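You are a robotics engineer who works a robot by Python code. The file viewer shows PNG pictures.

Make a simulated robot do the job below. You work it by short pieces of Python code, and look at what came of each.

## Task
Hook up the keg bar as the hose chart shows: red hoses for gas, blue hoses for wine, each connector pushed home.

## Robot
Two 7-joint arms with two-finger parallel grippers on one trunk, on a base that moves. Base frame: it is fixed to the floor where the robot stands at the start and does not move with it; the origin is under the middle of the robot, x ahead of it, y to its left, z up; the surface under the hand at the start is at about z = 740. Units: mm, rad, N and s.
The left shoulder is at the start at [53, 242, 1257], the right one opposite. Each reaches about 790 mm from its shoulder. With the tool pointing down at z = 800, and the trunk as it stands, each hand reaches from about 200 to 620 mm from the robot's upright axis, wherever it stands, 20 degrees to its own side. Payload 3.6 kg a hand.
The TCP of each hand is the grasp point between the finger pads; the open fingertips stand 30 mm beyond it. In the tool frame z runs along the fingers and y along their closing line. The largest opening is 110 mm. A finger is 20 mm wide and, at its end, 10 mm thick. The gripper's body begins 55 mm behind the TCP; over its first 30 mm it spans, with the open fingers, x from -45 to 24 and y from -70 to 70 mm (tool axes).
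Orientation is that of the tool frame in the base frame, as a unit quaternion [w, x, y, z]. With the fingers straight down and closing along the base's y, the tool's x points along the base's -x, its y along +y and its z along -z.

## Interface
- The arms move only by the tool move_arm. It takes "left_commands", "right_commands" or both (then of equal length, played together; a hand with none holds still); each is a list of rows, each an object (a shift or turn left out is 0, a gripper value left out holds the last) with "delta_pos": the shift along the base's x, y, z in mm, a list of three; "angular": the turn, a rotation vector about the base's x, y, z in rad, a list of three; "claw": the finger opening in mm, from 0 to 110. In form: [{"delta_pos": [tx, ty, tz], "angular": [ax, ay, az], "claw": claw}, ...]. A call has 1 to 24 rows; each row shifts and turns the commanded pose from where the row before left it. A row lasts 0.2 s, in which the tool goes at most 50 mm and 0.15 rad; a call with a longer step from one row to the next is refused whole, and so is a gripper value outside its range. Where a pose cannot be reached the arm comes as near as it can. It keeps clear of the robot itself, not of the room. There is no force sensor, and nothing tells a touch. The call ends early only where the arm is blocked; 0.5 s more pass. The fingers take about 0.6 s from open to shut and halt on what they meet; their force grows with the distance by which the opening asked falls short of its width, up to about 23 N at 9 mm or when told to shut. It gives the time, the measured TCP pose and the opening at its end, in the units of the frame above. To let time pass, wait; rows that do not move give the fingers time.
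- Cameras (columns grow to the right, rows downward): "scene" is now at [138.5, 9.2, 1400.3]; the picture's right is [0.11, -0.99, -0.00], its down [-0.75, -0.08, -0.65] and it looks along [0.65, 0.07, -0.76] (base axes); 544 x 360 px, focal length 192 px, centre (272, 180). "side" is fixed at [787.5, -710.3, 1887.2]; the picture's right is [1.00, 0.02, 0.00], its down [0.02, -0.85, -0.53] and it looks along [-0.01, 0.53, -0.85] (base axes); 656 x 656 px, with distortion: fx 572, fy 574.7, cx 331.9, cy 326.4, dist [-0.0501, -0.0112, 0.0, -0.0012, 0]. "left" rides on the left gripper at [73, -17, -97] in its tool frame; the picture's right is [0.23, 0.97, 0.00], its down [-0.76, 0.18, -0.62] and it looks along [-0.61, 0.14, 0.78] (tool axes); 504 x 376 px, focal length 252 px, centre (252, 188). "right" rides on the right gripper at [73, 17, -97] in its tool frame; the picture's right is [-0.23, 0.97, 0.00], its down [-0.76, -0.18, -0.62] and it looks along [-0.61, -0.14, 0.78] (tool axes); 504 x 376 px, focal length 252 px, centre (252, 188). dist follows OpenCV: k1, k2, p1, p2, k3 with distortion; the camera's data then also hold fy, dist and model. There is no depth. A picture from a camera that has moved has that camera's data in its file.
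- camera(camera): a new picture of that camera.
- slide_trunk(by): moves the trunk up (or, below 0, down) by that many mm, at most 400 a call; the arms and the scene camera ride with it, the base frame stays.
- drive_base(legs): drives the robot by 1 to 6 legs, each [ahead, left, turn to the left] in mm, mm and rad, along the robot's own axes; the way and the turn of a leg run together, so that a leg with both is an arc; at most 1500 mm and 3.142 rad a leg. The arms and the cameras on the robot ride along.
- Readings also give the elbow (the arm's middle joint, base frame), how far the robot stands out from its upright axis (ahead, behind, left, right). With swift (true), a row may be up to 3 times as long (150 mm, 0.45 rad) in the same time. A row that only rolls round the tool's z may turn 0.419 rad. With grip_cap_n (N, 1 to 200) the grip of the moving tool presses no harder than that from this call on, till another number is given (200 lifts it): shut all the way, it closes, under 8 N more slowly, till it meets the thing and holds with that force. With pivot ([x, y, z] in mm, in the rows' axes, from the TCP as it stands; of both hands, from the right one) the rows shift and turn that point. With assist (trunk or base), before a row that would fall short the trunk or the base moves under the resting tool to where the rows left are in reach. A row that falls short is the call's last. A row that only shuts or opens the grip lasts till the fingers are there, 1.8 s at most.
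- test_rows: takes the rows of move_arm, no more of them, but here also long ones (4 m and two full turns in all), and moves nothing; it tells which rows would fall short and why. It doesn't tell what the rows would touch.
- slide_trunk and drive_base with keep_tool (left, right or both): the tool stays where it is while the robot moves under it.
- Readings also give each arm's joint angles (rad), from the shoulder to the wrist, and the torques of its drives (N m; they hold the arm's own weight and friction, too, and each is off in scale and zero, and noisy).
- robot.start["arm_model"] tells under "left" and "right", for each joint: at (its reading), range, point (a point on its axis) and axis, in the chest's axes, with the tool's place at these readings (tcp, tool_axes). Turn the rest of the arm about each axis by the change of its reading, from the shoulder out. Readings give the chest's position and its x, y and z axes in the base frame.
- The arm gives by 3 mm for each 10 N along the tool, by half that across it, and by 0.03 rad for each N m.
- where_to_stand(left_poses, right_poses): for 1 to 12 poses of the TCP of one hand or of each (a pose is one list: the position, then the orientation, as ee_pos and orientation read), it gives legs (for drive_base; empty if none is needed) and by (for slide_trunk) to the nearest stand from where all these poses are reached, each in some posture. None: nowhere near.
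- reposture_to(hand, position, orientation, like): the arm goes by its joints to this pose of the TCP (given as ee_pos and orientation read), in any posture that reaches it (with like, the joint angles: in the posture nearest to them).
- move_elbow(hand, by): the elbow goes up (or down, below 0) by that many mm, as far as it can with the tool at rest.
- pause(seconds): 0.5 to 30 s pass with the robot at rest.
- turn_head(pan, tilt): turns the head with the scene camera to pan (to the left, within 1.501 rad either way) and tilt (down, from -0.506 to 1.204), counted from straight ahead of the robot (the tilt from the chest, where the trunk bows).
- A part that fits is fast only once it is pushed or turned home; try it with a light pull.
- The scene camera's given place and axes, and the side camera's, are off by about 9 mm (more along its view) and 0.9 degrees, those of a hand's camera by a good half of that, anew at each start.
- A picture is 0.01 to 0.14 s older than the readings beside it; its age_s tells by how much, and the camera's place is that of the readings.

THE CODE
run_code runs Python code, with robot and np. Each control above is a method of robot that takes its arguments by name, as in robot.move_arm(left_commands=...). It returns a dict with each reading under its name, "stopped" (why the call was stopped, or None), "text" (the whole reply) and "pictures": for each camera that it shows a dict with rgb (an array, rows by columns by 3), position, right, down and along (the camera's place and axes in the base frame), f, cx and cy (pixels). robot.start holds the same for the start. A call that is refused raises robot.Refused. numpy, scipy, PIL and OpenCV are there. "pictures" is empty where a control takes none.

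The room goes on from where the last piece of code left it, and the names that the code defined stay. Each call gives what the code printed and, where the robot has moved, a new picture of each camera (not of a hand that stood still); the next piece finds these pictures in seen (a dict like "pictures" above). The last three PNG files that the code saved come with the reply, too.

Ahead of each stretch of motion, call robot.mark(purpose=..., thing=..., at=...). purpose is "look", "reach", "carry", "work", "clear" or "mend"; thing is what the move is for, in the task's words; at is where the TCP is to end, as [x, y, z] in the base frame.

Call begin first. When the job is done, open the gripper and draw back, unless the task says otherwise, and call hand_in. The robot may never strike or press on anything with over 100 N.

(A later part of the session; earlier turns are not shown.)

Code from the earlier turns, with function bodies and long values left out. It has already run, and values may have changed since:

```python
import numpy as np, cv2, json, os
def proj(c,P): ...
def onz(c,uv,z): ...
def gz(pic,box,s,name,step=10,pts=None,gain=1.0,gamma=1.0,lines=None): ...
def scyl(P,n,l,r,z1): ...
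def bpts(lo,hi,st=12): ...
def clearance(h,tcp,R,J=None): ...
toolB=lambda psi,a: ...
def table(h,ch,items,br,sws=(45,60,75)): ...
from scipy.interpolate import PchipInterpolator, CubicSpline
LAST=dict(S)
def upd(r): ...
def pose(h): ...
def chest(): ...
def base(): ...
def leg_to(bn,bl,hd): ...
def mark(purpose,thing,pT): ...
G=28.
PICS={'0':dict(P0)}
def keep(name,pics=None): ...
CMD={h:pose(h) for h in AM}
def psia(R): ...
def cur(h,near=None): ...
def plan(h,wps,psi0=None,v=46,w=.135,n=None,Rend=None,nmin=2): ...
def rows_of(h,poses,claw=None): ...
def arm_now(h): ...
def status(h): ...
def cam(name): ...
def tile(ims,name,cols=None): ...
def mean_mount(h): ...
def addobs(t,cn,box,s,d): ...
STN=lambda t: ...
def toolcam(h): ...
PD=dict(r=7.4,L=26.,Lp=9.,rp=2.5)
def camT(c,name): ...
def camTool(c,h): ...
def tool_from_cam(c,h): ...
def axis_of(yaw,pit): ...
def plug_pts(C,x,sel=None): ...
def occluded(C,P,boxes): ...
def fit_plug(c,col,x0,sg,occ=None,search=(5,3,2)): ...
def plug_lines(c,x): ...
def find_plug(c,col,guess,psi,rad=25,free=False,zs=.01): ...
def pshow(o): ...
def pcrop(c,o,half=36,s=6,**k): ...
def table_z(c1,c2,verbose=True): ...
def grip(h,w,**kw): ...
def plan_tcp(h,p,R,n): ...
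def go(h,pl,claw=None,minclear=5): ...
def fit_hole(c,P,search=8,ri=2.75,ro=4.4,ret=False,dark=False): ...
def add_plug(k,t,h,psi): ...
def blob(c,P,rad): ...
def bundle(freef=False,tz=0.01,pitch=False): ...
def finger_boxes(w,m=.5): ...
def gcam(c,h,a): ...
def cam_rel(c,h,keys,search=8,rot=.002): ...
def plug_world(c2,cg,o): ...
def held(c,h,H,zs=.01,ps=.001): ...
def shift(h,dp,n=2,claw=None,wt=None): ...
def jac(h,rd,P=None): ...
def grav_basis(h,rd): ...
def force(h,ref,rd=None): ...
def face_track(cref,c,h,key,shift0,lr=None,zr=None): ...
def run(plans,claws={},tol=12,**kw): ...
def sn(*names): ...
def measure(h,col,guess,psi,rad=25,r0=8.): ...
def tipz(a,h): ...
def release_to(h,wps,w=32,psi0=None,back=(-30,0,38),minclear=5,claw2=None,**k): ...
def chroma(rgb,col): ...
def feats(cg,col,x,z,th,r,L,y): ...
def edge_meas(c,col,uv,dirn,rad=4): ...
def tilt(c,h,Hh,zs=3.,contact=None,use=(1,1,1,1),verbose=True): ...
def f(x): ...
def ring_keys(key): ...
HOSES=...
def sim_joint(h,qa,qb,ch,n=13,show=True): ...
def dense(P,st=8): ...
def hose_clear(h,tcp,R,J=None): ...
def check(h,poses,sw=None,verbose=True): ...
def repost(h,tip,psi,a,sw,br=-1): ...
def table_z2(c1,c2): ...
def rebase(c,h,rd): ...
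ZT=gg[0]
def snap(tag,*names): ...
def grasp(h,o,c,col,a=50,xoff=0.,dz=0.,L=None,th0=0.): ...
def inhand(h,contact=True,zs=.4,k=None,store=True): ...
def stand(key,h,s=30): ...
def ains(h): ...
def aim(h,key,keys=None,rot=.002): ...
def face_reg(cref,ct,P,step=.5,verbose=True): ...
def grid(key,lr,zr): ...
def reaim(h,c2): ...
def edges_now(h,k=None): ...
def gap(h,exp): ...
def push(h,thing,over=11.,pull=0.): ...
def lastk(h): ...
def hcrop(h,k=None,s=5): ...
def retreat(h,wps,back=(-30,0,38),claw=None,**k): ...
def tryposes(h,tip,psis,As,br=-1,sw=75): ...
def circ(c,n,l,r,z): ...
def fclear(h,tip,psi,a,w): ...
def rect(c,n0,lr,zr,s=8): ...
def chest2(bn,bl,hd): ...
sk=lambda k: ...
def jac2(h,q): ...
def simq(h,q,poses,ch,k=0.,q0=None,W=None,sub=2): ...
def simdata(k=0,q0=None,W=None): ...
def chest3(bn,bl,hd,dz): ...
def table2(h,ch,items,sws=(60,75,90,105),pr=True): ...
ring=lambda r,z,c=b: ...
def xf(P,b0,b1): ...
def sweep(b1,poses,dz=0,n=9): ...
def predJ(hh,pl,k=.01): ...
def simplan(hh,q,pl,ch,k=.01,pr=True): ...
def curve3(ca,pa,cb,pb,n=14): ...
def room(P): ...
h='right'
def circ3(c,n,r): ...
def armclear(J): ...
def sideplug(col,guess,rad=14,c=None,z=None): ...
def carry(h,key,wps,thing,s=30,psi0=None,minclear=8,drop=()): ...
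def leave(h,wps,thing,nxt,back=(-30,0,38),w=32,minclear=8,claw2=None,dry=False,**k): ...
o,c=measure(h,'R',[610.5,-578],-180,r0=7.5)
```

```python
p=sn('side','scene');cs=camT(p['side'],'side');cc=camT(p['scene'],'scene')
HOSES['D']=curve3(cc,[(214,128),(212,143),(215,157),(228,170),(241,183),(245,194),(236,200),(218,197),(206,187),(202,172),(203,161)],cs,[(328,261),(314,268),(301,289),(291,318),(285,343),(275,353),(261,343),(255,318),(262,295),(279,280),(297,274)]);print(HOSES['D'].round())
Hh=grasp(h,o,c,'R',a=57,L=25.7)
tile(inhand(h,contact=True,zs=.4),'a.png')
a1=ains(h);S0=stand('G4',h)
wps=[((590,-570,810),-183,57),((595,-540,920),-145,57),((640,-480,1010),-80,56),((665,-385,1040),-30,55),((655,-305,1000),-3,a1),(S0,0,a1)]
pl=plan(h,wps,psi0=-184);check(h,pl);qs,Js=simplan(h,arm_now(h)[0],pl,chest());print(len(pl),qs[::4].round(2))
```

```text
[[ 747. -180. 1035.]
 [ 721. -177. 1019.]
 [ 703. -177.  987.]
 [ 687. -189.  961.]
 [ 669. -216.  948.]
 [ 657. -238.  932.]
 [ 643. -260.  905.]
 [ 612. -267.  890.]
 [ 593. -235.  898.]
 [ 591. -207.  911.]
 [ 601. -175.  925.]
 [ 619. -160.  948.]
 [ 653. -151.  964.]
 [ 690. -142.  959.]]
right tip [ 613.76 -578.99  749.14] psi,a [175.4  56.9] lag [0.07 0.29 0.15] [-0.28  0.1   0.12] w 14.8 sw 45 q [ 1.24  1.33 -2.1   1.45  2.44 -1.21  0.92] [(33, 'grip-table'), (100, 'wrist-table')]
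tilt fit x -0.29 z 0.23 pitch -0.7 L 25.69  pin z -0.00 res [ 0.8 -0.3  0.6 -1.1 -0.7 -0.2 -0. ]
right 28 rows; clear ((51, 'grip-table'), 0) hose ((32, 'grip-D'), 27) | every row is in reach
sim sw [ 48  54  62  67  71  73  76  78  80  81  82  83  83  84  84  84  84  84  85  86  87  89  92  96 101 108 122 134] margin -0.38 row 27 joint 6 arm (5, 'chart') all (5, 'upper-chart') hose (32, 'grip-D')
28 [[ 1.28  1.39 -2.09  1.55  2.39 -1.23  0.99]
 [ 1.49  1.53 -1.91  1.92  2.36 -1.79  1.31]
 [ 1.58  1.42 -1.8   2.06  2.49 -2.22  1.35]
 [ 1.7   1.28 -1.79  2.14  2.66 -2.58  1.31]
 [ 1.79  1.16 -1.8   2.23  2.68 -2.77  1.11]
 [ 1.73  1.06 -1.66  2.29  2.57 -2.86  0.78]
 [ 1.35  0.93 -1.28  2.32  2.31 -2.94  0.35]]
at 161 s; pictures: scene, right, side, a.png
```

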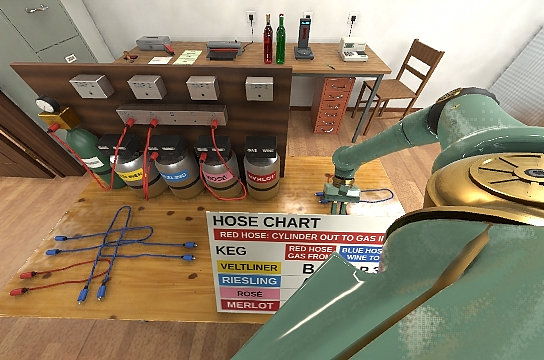

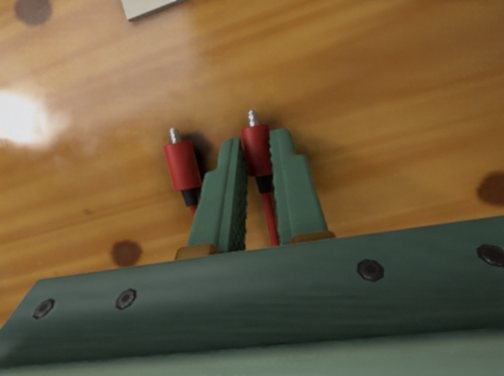

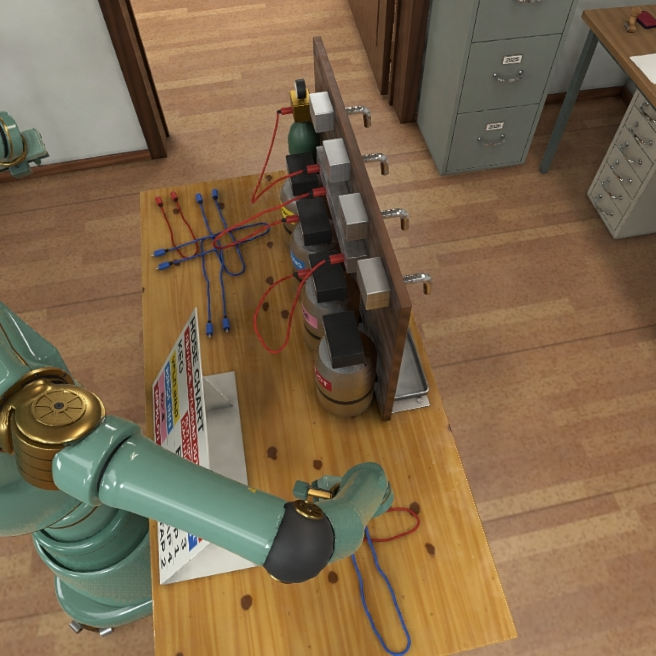

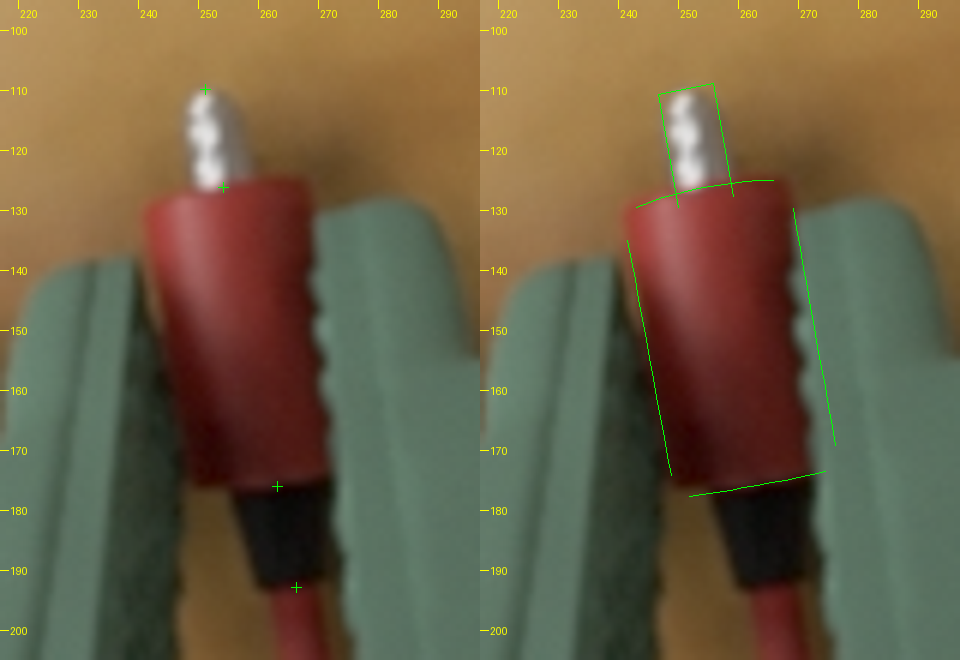

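```python
pl=plan(h,[((590,-570,810),-183,57),((598,-540,920),-145,57),((648,-485,1000),-80,56),((672,-395,1020),-28,55)],psi0=-184,v=40)
simplan(h,arm_now(h)[0],pl,chest())
mark('carry','red hose to Merlot keg GAS',S0-G*toolB(0,a1)[:,2])
go(h,pl);print(armclear(arm_now(h)[1]))
p=sn('side','scene');gz(p['side'],(200,350,480,656),3.2,'a.png',step=20);gz(p['scene'],(200,90,420,230),4.5,'b.png',step=20)
```

```text
sim sw [48 53 60 66 70 73 75 77 79 81 82 83 83 83 84 84 84 85 86 87 88 90 92 93] margin 0.04 row 22 joint 6 arm (73, 'tap4') all (48, 'grip-table') hose (152, 'grip-D')
right 24 rows; clear ((48, 'grip-table'), 0) hose ((152, 'grip-D'), 23) | every row is in reach
right tip [ 673.04 -395.79 1019.57] psi,a [-27.9  55. ] lag [ 1.06 -0.74 -0.44] [-0.18  0.06  0.06] w 14.8 sw 84 q [ 1.8   1.07 -1.8   2.33  2.12 -2.49  0.27] [(79, 'grip-keg4'), (113, 'cam-tap4')]
(152, 'chart')
at 167 s; pictures: scene, right, side, a.png, b.png
```

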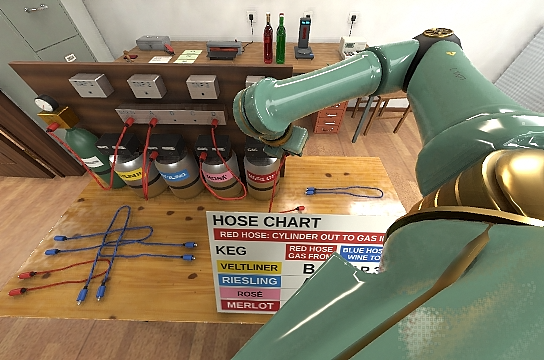

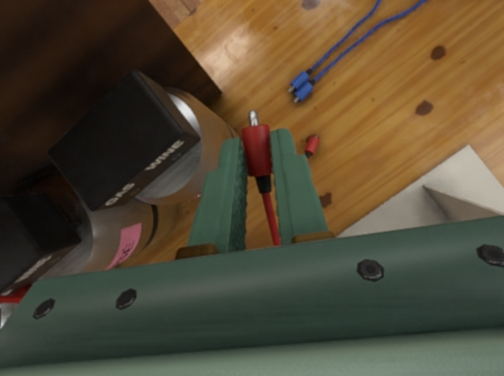

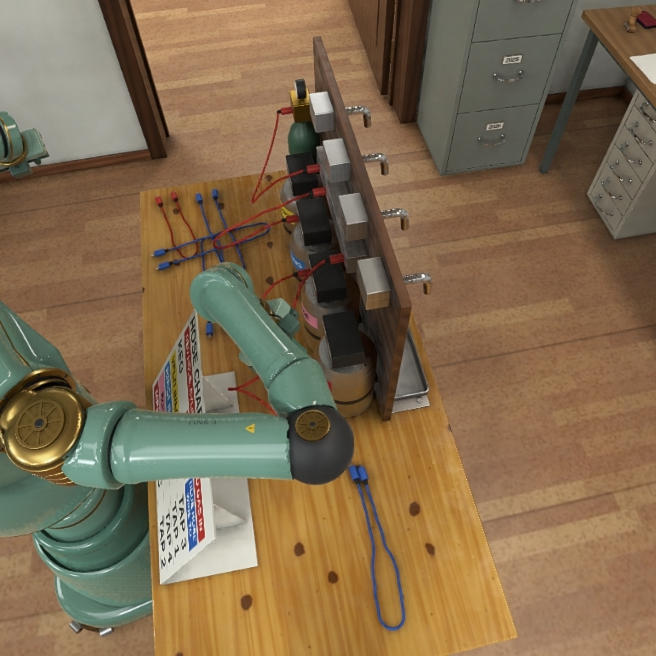

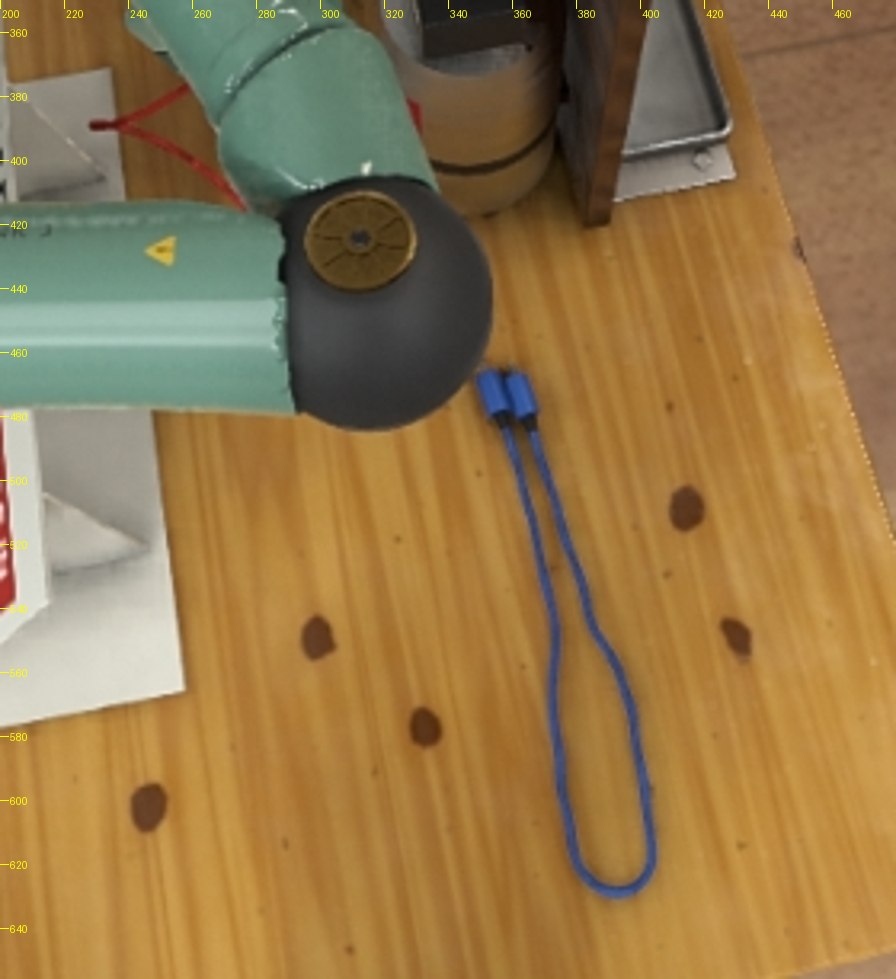

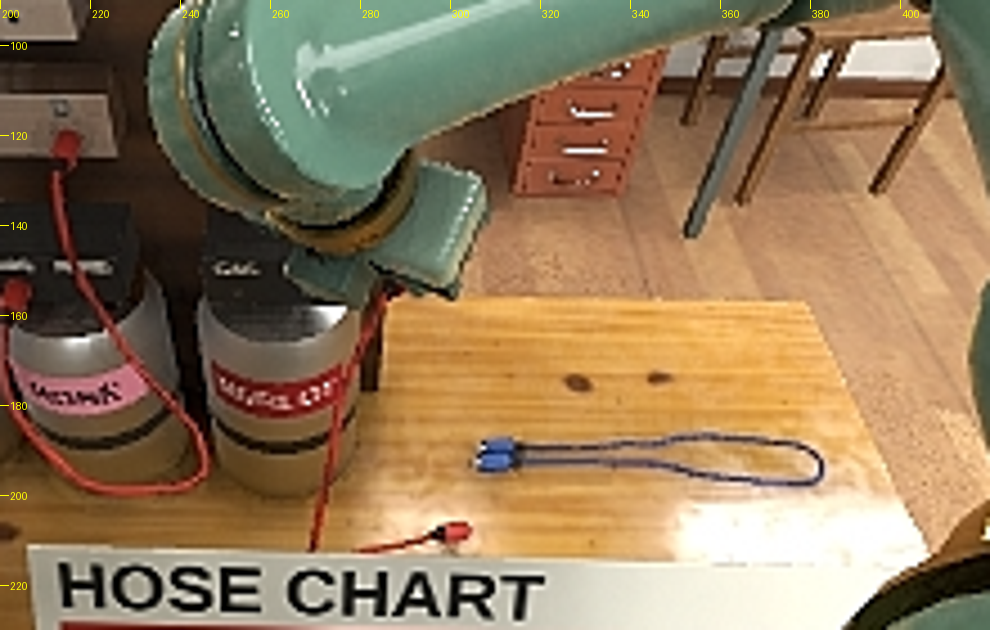

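```python
pl=plan(h,[((662,-315,990),-5,a1),(S0,0,a1)])
simplan(h,arm_now(h)[0],pl,chest());go(h,pl);print(armclear(arm_now(h)[1]))
aim(h,'G4').save('b.png')
p=sn('side','scene');gz(p['side'],(200,300,400,520),4,'a.png',step=20)
```

```text
sim sw [85 86 88 90 92 93] margin 0.18 row 1 joint 4 arm (98, 'chart') all (53, 'grip-keg4') hose (32, 'grip-D')
right 6 rows; clear ((53, 'grip-keg4'), 5) hose ((32, 'grip-D'), 5) | every row is in reach
right tip [ 676.92 -290.13  958.99] psi,a [-0.  56.4] lag [-0.2   0.    0.78] [-0.17  0.07 -0.04] w 14.8 sw 92 q [ 1.43  0.9  -1.57  2.18  1.56 -2.19 -0.38] [(54, 'grip-keg4'), (84, 'cam-tap4')]
(97, 'chart')
edge change since grasp [ 0.2  0.2 -0.2]
rings ['W3', 'G4', 'W4'] cam shift [ 0.43 -0.83 -1.33] [-0.02 -0.05 -0.03] res 0.13 sd z 0.18
offset to socket [-29.65  -0.72  -0.74] axis [ 0.02 -0.01]
at 169 s; pictures: scene, right, side, b.png, a.png
```

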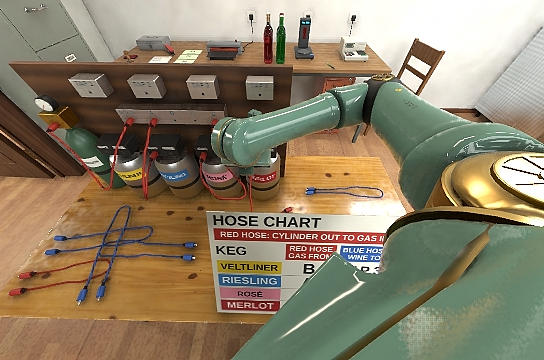

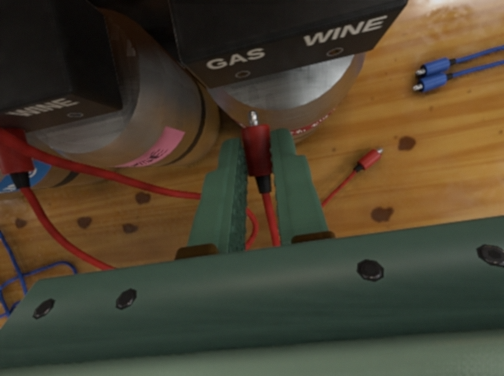

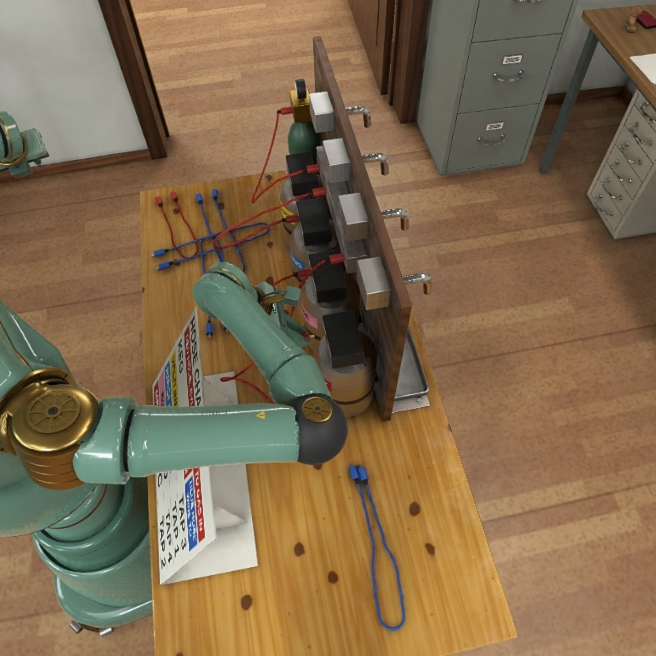

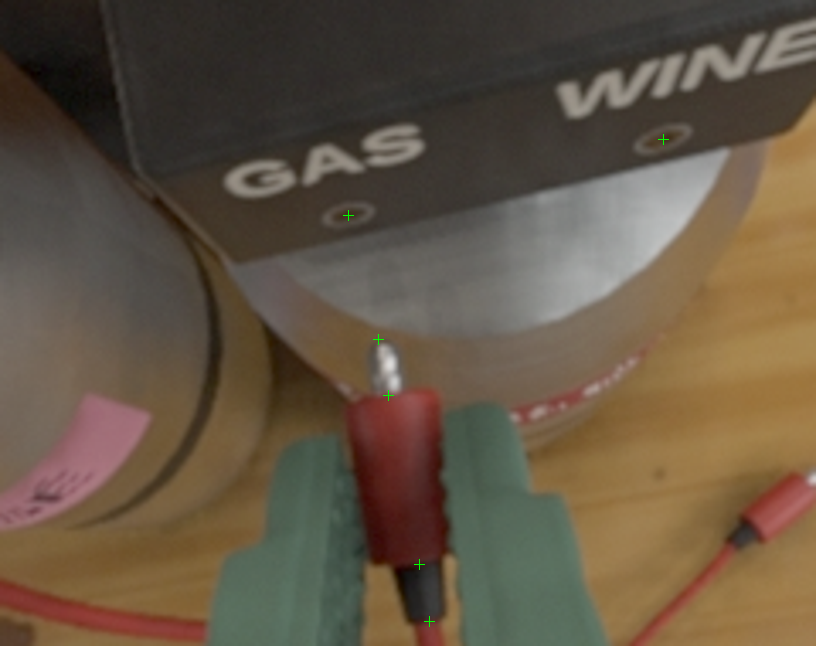

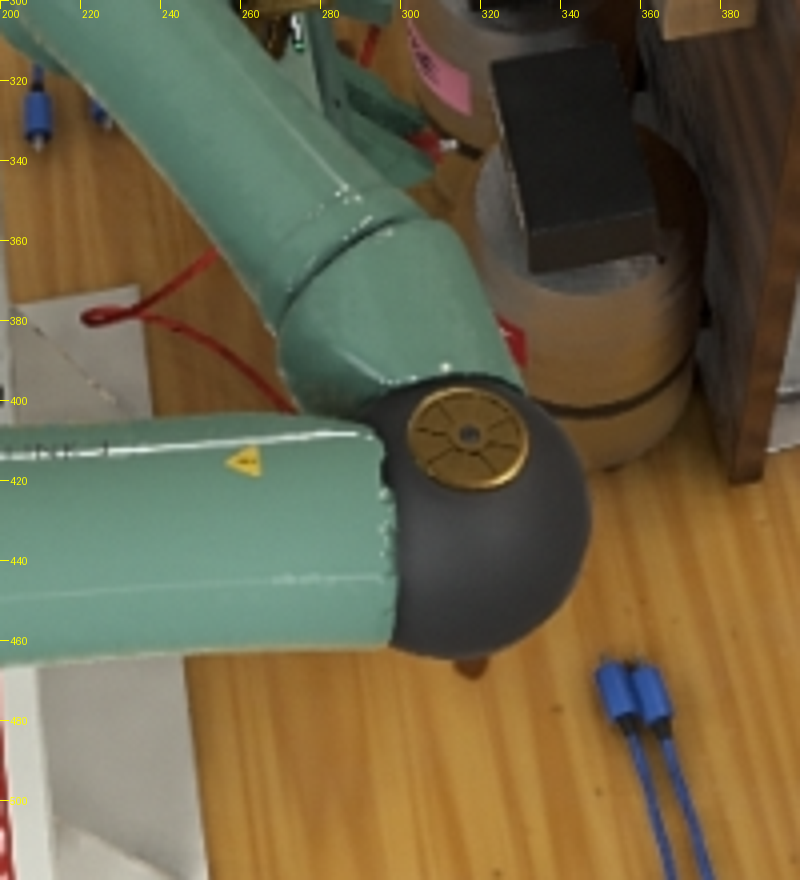

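```python
c=camT(PICS[Hh['ref']][h],h);print('tail before',onz(c,(368,160),ZT+7.5),onz(c,(381,150),ZT+7.5))
push(h,'red hose connector into Merlot keg GAS')
p=sn('side','scene',h);gz(p[h],(290,60,504,260),4.5,'b.png',step=20)
```

```text
tail before [ 654.08 -409.97  749.2 ] [ 663.82 -427.54  749.2 ]
front-socket [-4.43  0.5   1.03] match 0.92 force [12.3  1.2 -3.1] lag [-4.4 -0.8  0. ] slip [ 0.1 -0.2  0. ]
front-socket [-0.11  0.43  1.42] match 0.90 force [23.   0.8 -1. ] lag [-9.9 -1.   0.9] slip [ 0.2 -0.2 -0.1]
front-socket [-0.15  0.35  1.14] match 0.91 force [ 2.5  1.3 -2.2] lag [-0.2 -1.2  1.1] slip [ 0.3 -0.2 -0.1]
at 172 s; pictures: scene, right, side, a.png, b.png
```

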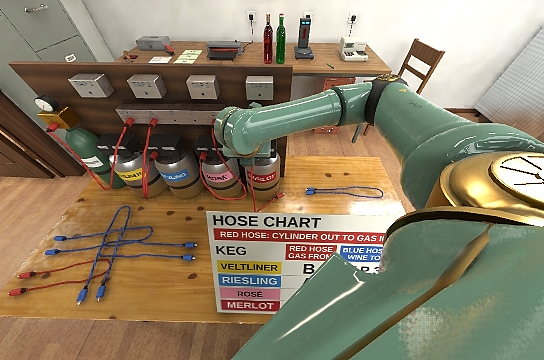

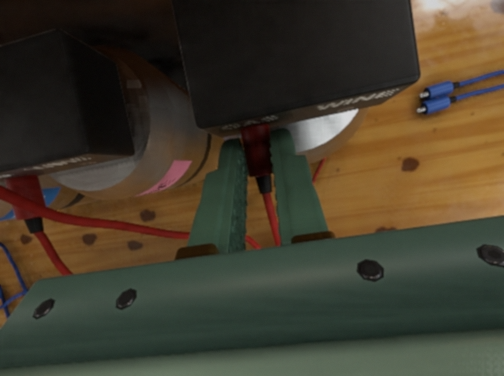

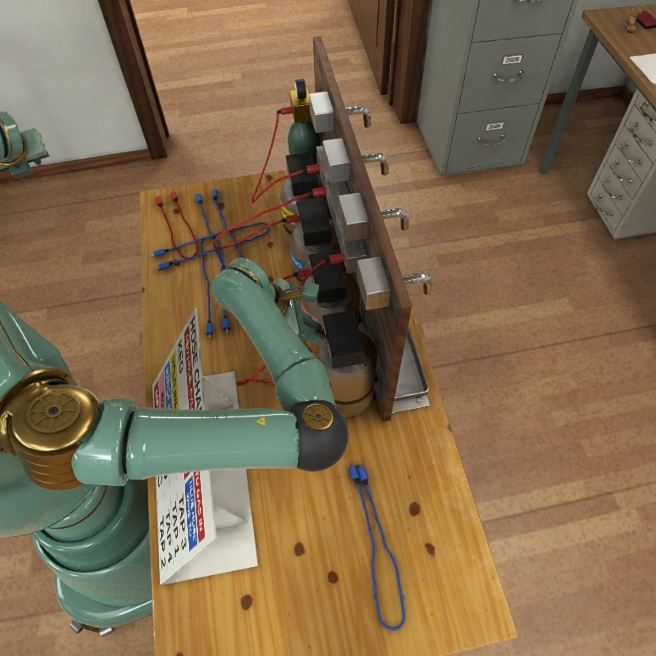

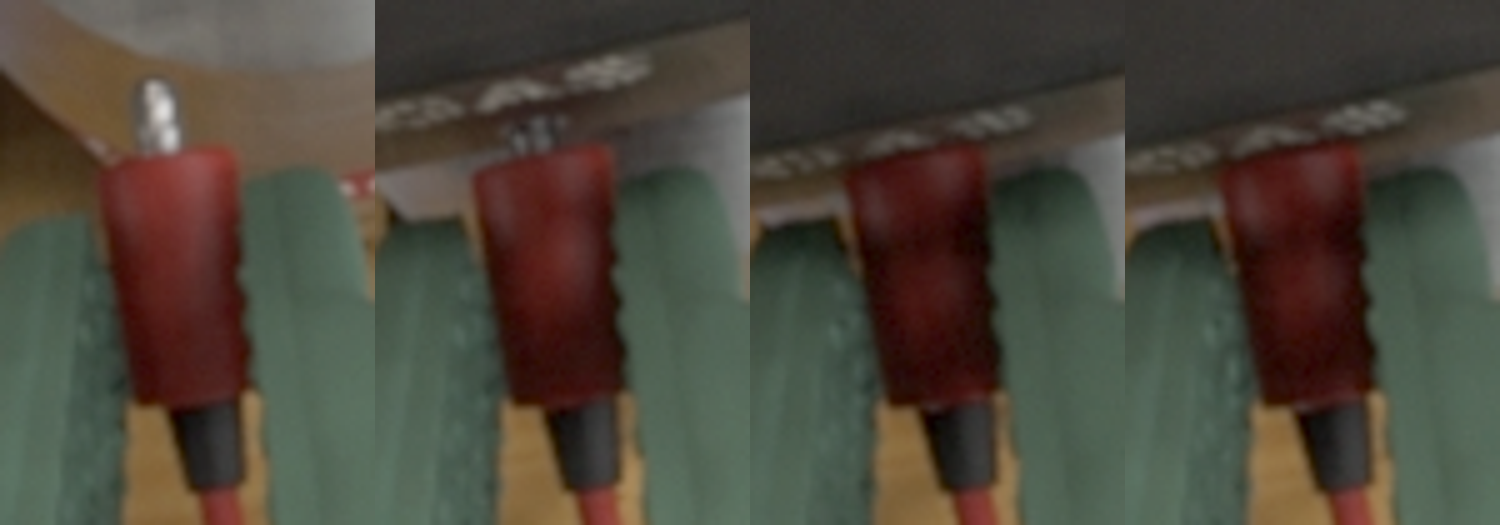

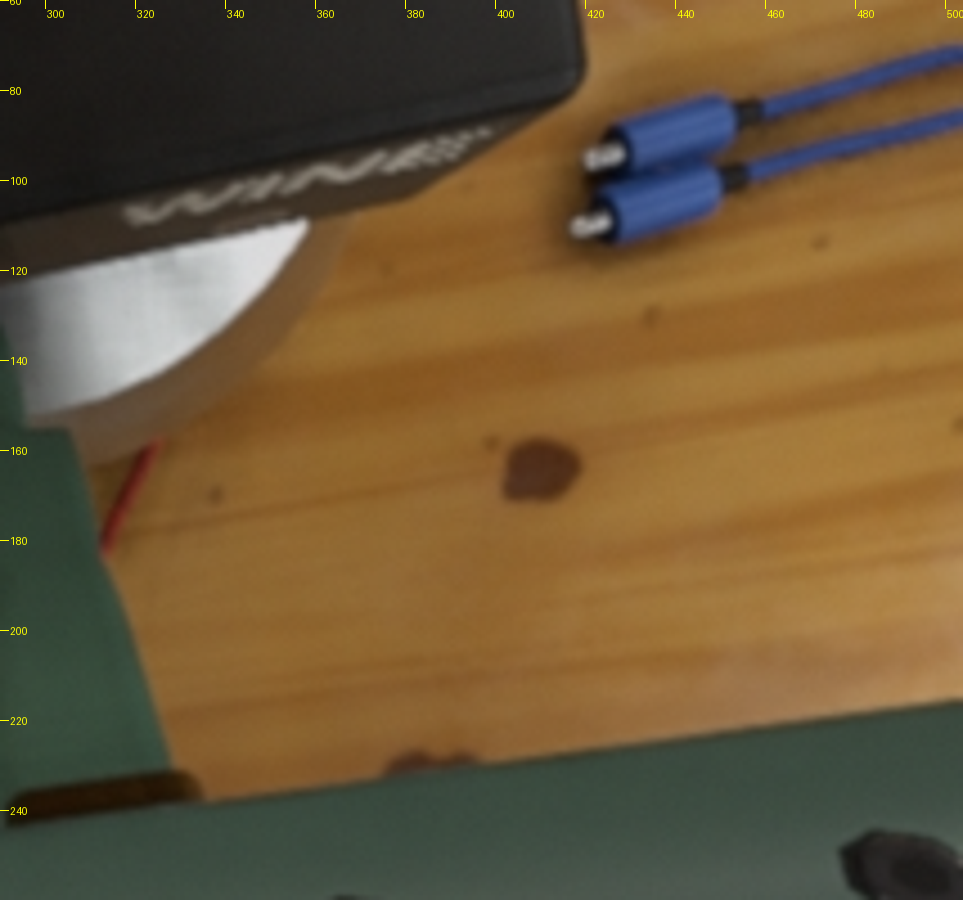

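```python
cc=camT(p['scene'],'scene');print(onz(cc,(281,196),ZT+7.5))
HOSES['G4']=np.array([[685,-290,958],[650,-291,945],[610,-292,905],[560,-292,840],[525,-292,790],[550,-295,765],[600,-315,750],[680,-368,748]],float)
P,psi,a=cur(h,0)
pl=plan(h,[(P+[-30,0,38],0,a),((672,-385,975),-18,57),((672,-430,850),-38,57)])
cl,ok=check(h,pl);qs,Js=simplan(h,arm_now(h)[0],pl,chest());cw=[None]*5+list(np.linspace(50,110,len(pl)-5))
print([fclear(h,p_+G*R_[:,2],*psia(R_),w or 32) for (p_,R_),w in zip(pl,cw)])
assert ok and cl>10
mark('clear','red hose connector in Merlot keg GAS',pl[1][0]);grip(h,32)
mark('reach','loose end of the Merlot gas hose',pl[-1][0]);run({h:pl},{h:cw});status(h);print(armclear(arm_now(h)[1]))
p=sn(h,'side','scene');gz(p[h],(60,20,400,260),3.2,'a.png',step=20)
```

```text
[ 716.41 -384.08  749.2 ]
right 9 rows; clear ((25, 'grip-keg4'), 8) hose ((31, 'grip-G4'), 2) | every row is in reach
sim sw [93 92 90 89 88 86 84 83 83] margin 0.17 row 4 joint 4 arm (40, 'chart') all (25, 'grip-keg4') hose (31, 'grip-G4')
[(7, 'plugG4'), (28, 'plugG4'), (21, 'plugG4'), (29, 'keg4'), (27, 'keg4'), (26, 'keg4'), (25, 'keg4'), (20, 'keg4'), (10, 'keg4')]
right tip [ 671.86 -430.21  848.79] psi,a [-38.   56.7] lag [-0.2  -0.1  -1.28] [-0.24 -0.17 -0.05] w 109.5 sw 82 q [ 1.26  1.05 -1.76  2.11  1.5  -2.13  0.19] [(25, 'grip-keg4'), (47, 'fore-chart')]
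(40, 'chart')
at 175 s; pictures: scene, right, side, a.png
```

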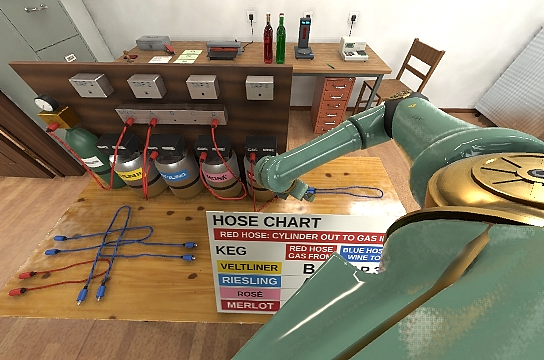

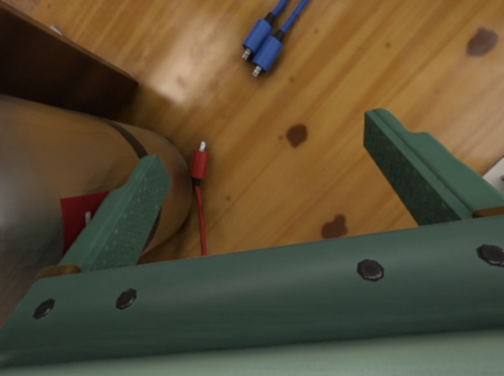

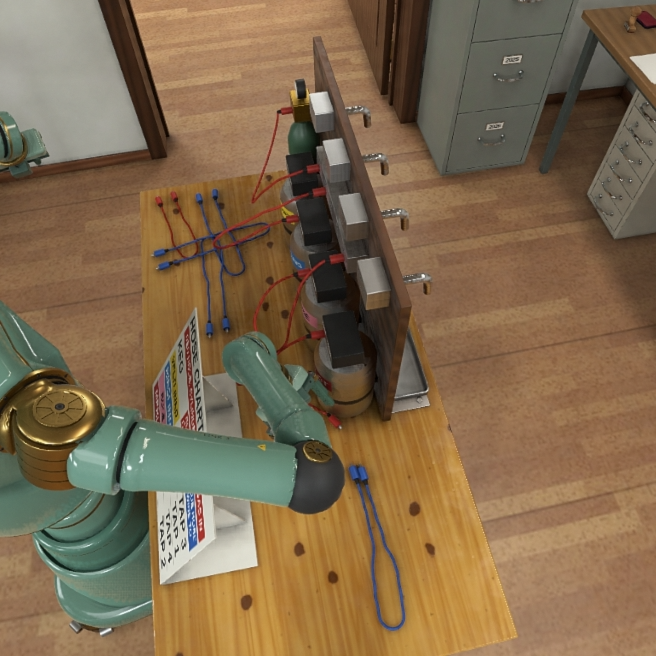

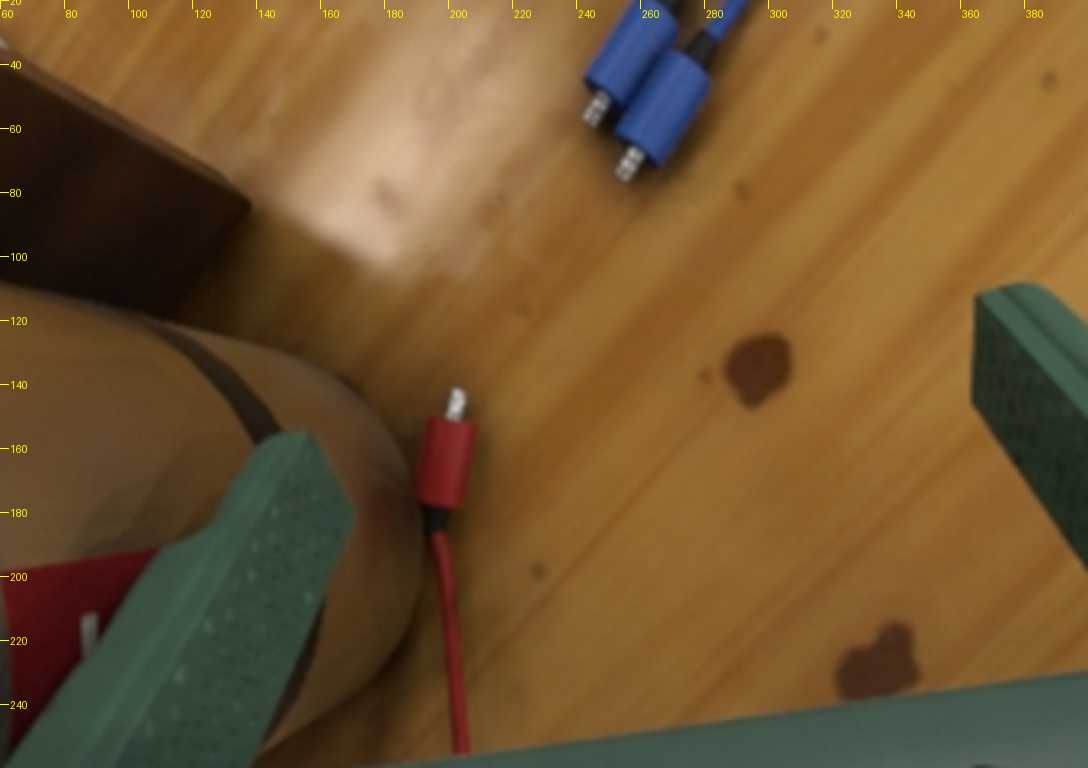

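```python
c=camT(p[h],h);PD.update(r=7.5,L=26.)
g=onz(c,(199,164),ZT+7.5);o=find_plug(c,'R',g[:2],-52,rad=10,free=True);print(pshow(o))
HP=np.array([onz(c,uv,ZT+z) for uv,z in(((197,188),7),((200,210),5),((202,232),4),((204,254),4))]);print(HP.round(1),np.linalg.norm(HP[:,:2]-[755,-314],axis=1))
for uv in [(170,141),(187,170),(191,197),(183,225),(163,240)]: q_=onz(c,uv,ZT);print(q_.round(1),np.linalg.norm(q_[:2]-[755,-314]).round(1))
cc=camT(p['scene'],'scene');cs=camT(p['side'],'side')
gz(p['scene'],(220,130,320,230),8,'a.png',step=10,lines=[proj(cc,HOSES['G4'])]);gz(p['side'],(220,310,360,450),6,'b.png',step=10,lines=[proj(cs,HOSES['G4'])])
k=lastk('side') if False else None
ks=[k for k in PICS if 'side' in PICS[k]];print(ks[-4:]);pp=PICS[ks[-2]]
gz(pp['side'],(220,310,360,450),6,'c.png',step=10,lines=[proj(cs,HOSES['G4'])])
```

```text
P [ 717.88 -379.85  749.2 ] psi -60.1 pit 0.0 r 7.63 L 26.10 n [13, 13, 4, 11] rms 0.25
[[ 705.  -360.5  748.7]
 [ 688.9 -345.1  746.7]
 [ 672.9 -328.9  745.7]
 [ 656.6 -312.9  745.7]] [68.28 73.05 83.4  98.41]
[ 758.1 -375.9  741.7] 61.9
[ 726.  -365.3  741.7] 58.9
[ 705.2 -347.1  741.7] 59.8
[ 692.8 -318.8  741.7] 62.4
[ 698.6 -291.3  741.7] 60.8
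['81', '83', '87', '88']
at 175 s; pictures: a.png, b.png, c.png
```

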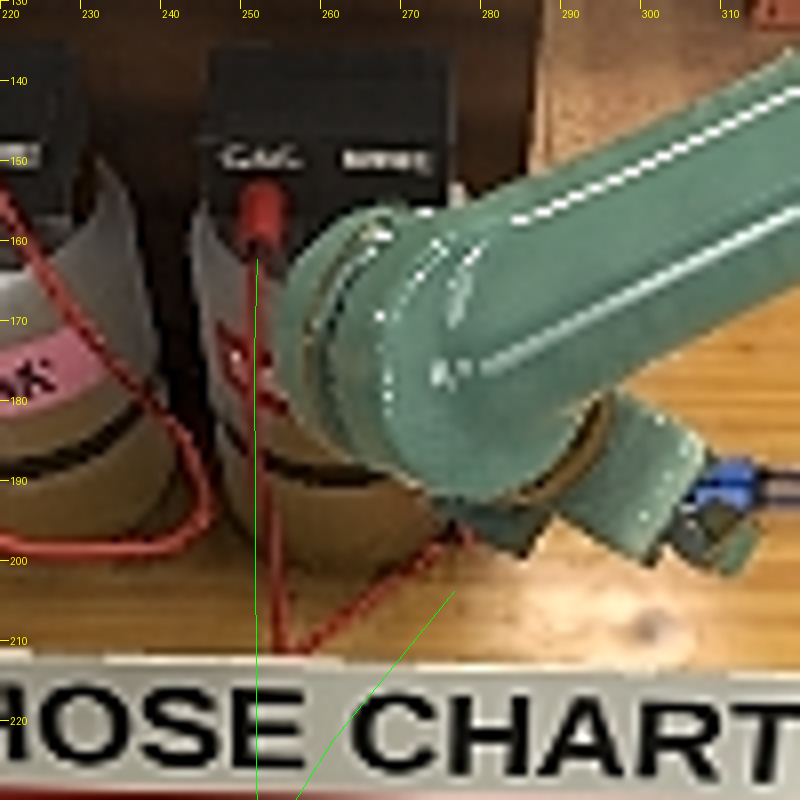

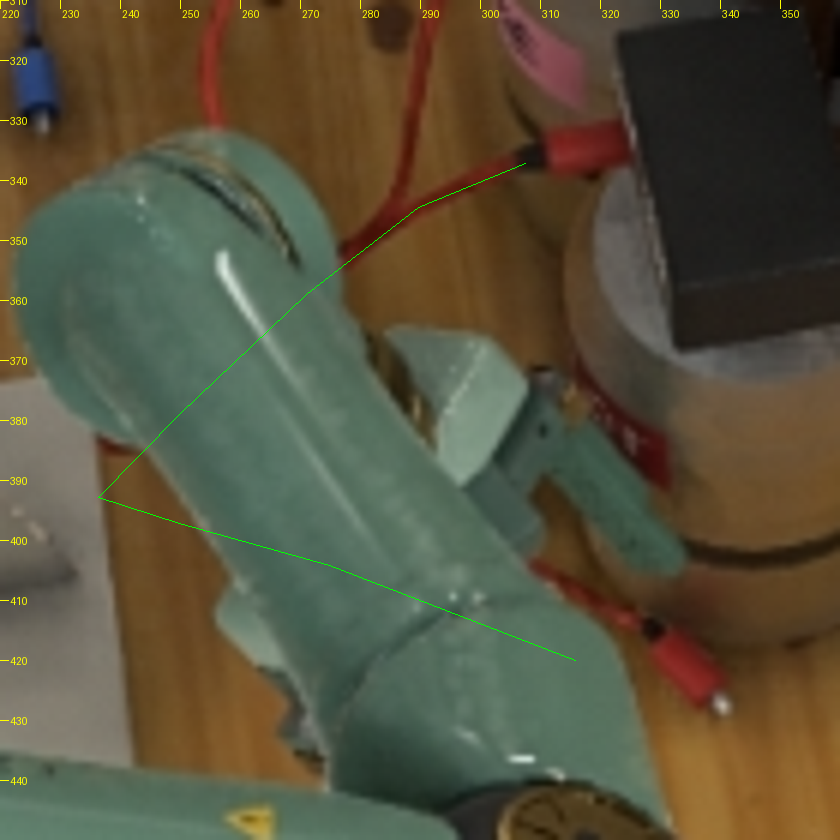

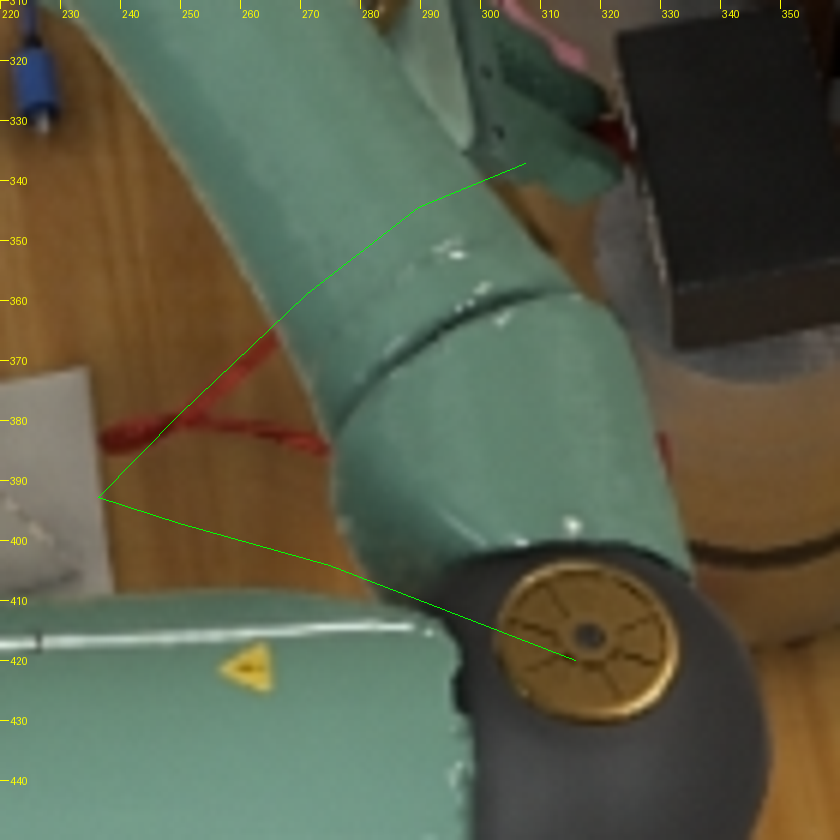

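```python
def oncurve(c1,uv1,c2,poly):
    poly=np.array(poly,float);s=np.linspace(0,len(poly)-1,200);Q=np.c_[np.interp(s,np.arange(len(poly)),poly[:,0]),np.interp(s,np.arange(len(poly)),poly[:,1])]
    zs=np.arange(ZT,ZT+200,.5);P=np.array([onz(c1,uv1,z) for z in zs]);U=proj(c2,P);d=np.linalg.norm(U[:,None]-Q[None],axis=2).min(1);i=d.argmin();return P[i].round(1),d[i].round(2)
for uv in((197,188),(200,210),(202,232),(204,254)):
    print(oncurve(c,uv,cc,[(280,196),(277,197.3),(270,201.6),(263,207),(257,212)]),oncurve(c,uv,cs,[(328,414),(318,409),(309,404),(290,393),(275,384.5)]))
HOSES['G4']=np.array([[685,-290,958],[650,-291,945],[610,-292,905],[560,-294,845],[530,-294,805],[560,-290,790]],float)
def fpath(h,K,side=1,v=16,w=.1):
    """K: rows (finger n,l,z,psi,a,opening); path of the side finger (+1 left of the pointing direction)"""
    P,psi,a=cur(h,K[0][3]);w0=LAST[h+'_gripper_width'];lf=lambda ps:side*np.array([-np.sin(np.radians(ps)),np.cos(np.radians(ps)),0])
    K=np.array([[*(P+(w0/2+5)*lf(psi)),psi,a,w0]]+K,float);d=np.maximum(np.linalg.norm(np.diff(K[:,:3],axis=0),axis=1)/v,np.radians(np.linalg.norm(np.diff(K[:,3:5],axis=0),axis=1))/w)
    t=np.r_[0,np.cumsum(np.maximum(d,.3))];f=PchipInterpolator(t,K);N=int(np.ceil(t[-1]))+1;out=[];cw=[]
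    for k in f(np.linspace(0,t[-1],N+1)[1:]):
        R=toolB(k[3],k[4]);out.append((k[:3]-(k[5]/2+5)*lf(k[3])-G*R[:,2],R));cw.append(float(k[5]))
    return out,cw
K=[[672,-350,800,-15,57,110],[671,-308,785,-3,57,110],[672,-304,768,-3,57,110],[672,-304,750,-3,57,110]]
pl,cw=fpath(h,K,v=22);check(h,pl);simplan(h,arm_now(h)[0],pl,chest());print([fclear(h,p_+G*R_[:,2],*psia(R_),w) for (p_,R_),w in zip(pl,cw)])
```

```text
(array([ 705.9, -359.1,  744.2]), np.float64(0.02)) (array([ 666.3, -420.8,  941.2]), np.float64(0.48))
(array([ 686.7, -351.3,  763.2]), np.float64(0.01)) (array([ 663.4, -417.4,  939.7]), np.float64(0.51))
(array([ 671. , -341.9,  775.2]), np.float64(0.04)) (array([ 670.5, -345.6,  783.7]), np.float64(0.42))
(array([ 656.7, -329.6,  778.7]), np.float64(0.03)) (array([ 656.6, -313.1,  746.2]), np.float64(0.22))
right 9 rows; clear ((9, 'fore-chart'), 3) hose ((7, 'grip-G4'), 7) | every row is in reach
sim sw [82 82 82 81 81 81 81 81 81] margin 0.36 row 1 joint 4 arm (2, 'chart') all (9, 'fore-chart') hose (7, 'grip-G4')
[(16, 'keg4'), (17, 'keg4'), (17, 'keg4'), (16, 'keg4'), (14, 'keg4'), (11, 'keg4'), (13, 'keg4'), (12, 'keg4'), (12, 'keg4')]
at 175 s; pictures: scene, side
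```

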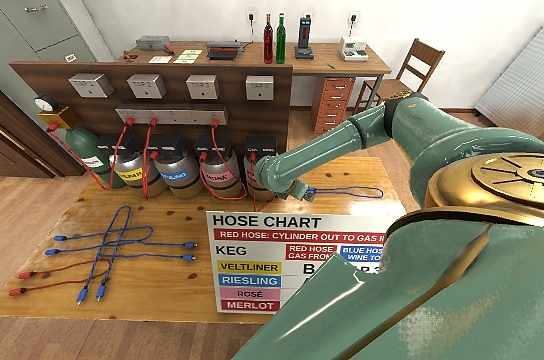

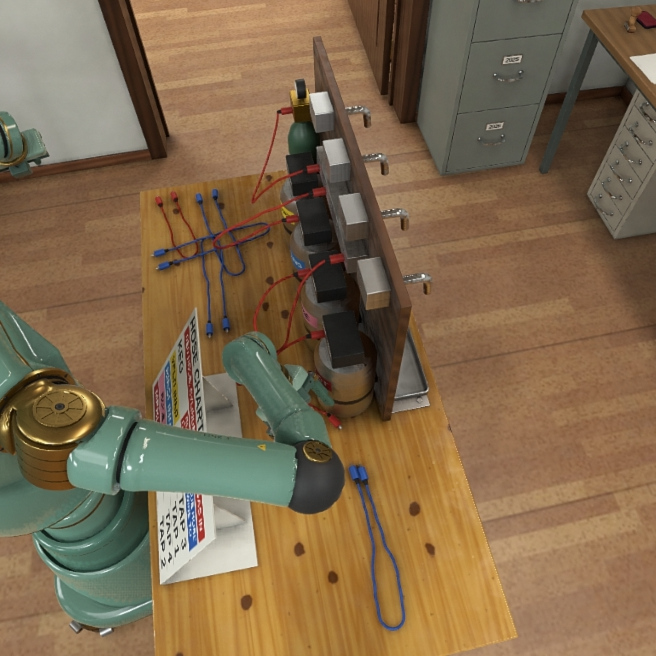

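```python
K=[[678,-345,815,-22,62,110],[673,-312,800,-8,62,110],[672,-306,782,-6,62,110],[672,-306,758,-6,62,110],[660,-345,755,-18,61,100],[662,-372,752,-32,59,70],[674,-392,750.5,-42,57,40]]
pl,cw=fpath(h,K,v=20);check(h,pl);qs,Js=simplan(h,arm_now(h)[0],pl,chest())
for (p_,R_),w,J in zip(pl,cw,Js): print((p_+G*R_[:,2]).round(),np.round(psia(R_)),round(w),fclear(h,p_+G*R_[:,2],*psia(R_),w),clearance(h,p_,R_)[:2],armclear(J),hose_clear(h,p_,R_)[0])
```

```text
right 15 rows; clear ((21, 'cam-keg4'), 6) hose ((5, 'grip-G4'), 6) | every row is in reach
sim sw [83 83 83 83 83 83 83 82 83 84 85 86 87 88 88] margin 0.39 row 1 joint 4 arm (18, 'chart') all (21, 'cam-keg4') hose (5, 'grip-G4')
[ 663. -422.  837.] [-33.  59.] 110 (9, 'keg4') [(30, 'grip-keg4'), (38, 'wrist-chart')] (30, 'chart') (35, 'grip-G4')
[ 657. -413.  826.] [-28.  61.] 110 (8, 'keg4') [(31, 'wrist-chart'), (34, 'grip-keg4')] (23, 'chart') (31, 'grip-G4')
[ 655. -403.  817.] [-23.  62.] 110 (7, 'keg4') [(27, 'wrist-chart'), (36, 'grip-keg4')] (19, 'chart') (26, 'grip-G4')
[ 658. -392.  811.] [-18.  62.] 110 (6, 'keg4') [(26, 'wrist-chart'), (37, 'grip-keg4')] (18, 'chart') (20, 'grip-G4')
[ 662. -380.  806.] [-12.  62.] 110 (7, 'keg4') [(28, 'wrist-chart'), (37, 'grip-keg4')] (20, 'chart') (14, 'grip-G4')
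[ 665. -370.  798.] [-8. 62.] 110 (10, 'keg4') [(28, 'cam-keg4'), (30, 'wrist-chart')] (22, 'chart') (8, 'grip-G4')
[ 666. -366.  780.] [-6. 62.] 110 (12, 'keg4') [(21, 'cam-keg4'), (33, 'grip-keg4')] (28, 'chart') (5, 'grip-G4')
[ 666. -366.  759.] [-6. 62.] 110 (12, 'keg4') [(21, 'cam-keg4'), (33, 'grip-keg4')] (38, 'chart') (13, 'grip-G4')
[ 659. -374.  756.] [-9. 62.] 108 (14, 'keg4') [(33, 'cam-keg4'), (39, 'grip-keg4')] (34, 'chart') (14, 'grip-G4')
[ 646. -392.  755.] [-15.  61.] 103 (21, 'keg4') [(32, 'wrist-chart'), (41, 'grip-table')] (24, 'chart') (21, 'grip-G4')
[ 641. -401.  754.] [-21.  61.] 96 (26, 'keg4') [(30, 'wrist-chart'), (40, 'grip-table')] (22, 'chart') (24, 'grip-G4')
[ 640. -404.  753.] [-26.  60.] 84 (30, 'keg4') [(32, 'wrist-chart'), (38, 'grip-table')] (24, 'chart') (26, 'grip-G4')
[ 641. -406.  752.] [-32.  59.] 71 (34, 'keg4') [(36, 'wrist-chart'), (37, 'grip-table')] (28, 'chart') (29, 'grip-G4')
[ 646. -408.  751.] [-37.  58.] 57 (38, 'keg4') [(35, 'grip-table'), (45, 'wrist-chart')] (37, 'chart') (21, 'wrist-G4')
[ 657. -411.  750.] [-42.  57.] 40 (40, 'keg4') [(24, 'grip-keg4'), (60, 'wrist-chart')] (52, 'chart') (11, 'wrist-G4')
at 175 s; pictures: scene, side
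```

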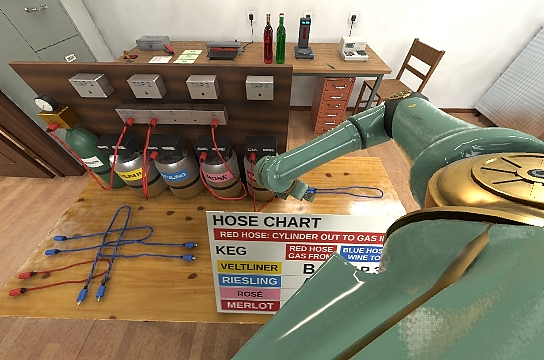

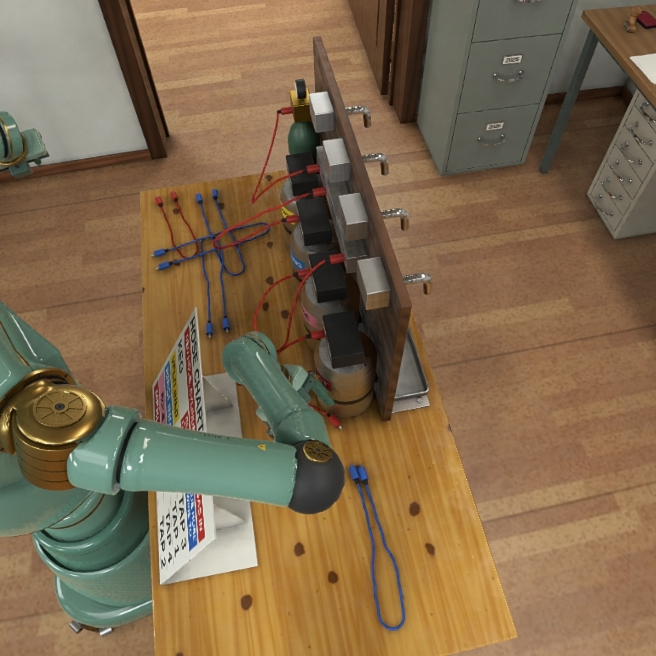

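```python
K=[[674,-348,820,-22,63,110],[672,-314,803,-9,62.5,110],[672,-307,792,-6,62.5,110]]
pl,cw=fpath(h,K,v=18);qs,Js=simplan(h,arm_now(h)[0],pl,chest());print([fclear(h,p_+G*R_[:,2],*psia(R_),w) for (p_,R_),w in zip(pl,cw)])
mark('reach','loose end of the Merlot gas hose',pl[-1][0])
go(h,pl,claw=None);print(armclear(arm_now(h)[1]))
p=sn(h,'side','scene');c2=camT(p[h],h);gz(p[h],(60,20,400,260),3.2,'a.png',step=20)
```

```text
sim sw [83 83 83 83 83 84 84 83] margin 0.36 row 2 joint 4 arm (18, 'chart') all (23, 'cam-keg4') hose (7, 'grip-G4')
[(12, 'keg4'), (13, 'keg4'), (13, 'keg4'), (12, 'keg4'), (9, 'keg4'), (9, 'keg4'), (10, 'keg4'), (12, 'keg4')]
right 8 rows; clear ((23, 'cam-keg4'), 7) hose ((7, 'grip-G4'), 7) | every row is in reach
right tip [ 664.81 -368.09  791.68] psi,a [-5.9 62.4] lag [-0.93 -1.35 -0.34] [-0.23 -0.04  0.1 ] w 109.5 sw 82 q [ 1.15  0.98 -1.78  2.02  1.04 -1.67 -0.47] [(24, 'cam-keg4'), (32, 'fore-chart')]
(25, 'chart')
at 177 s; pictures: scene, right, side, a.png
```

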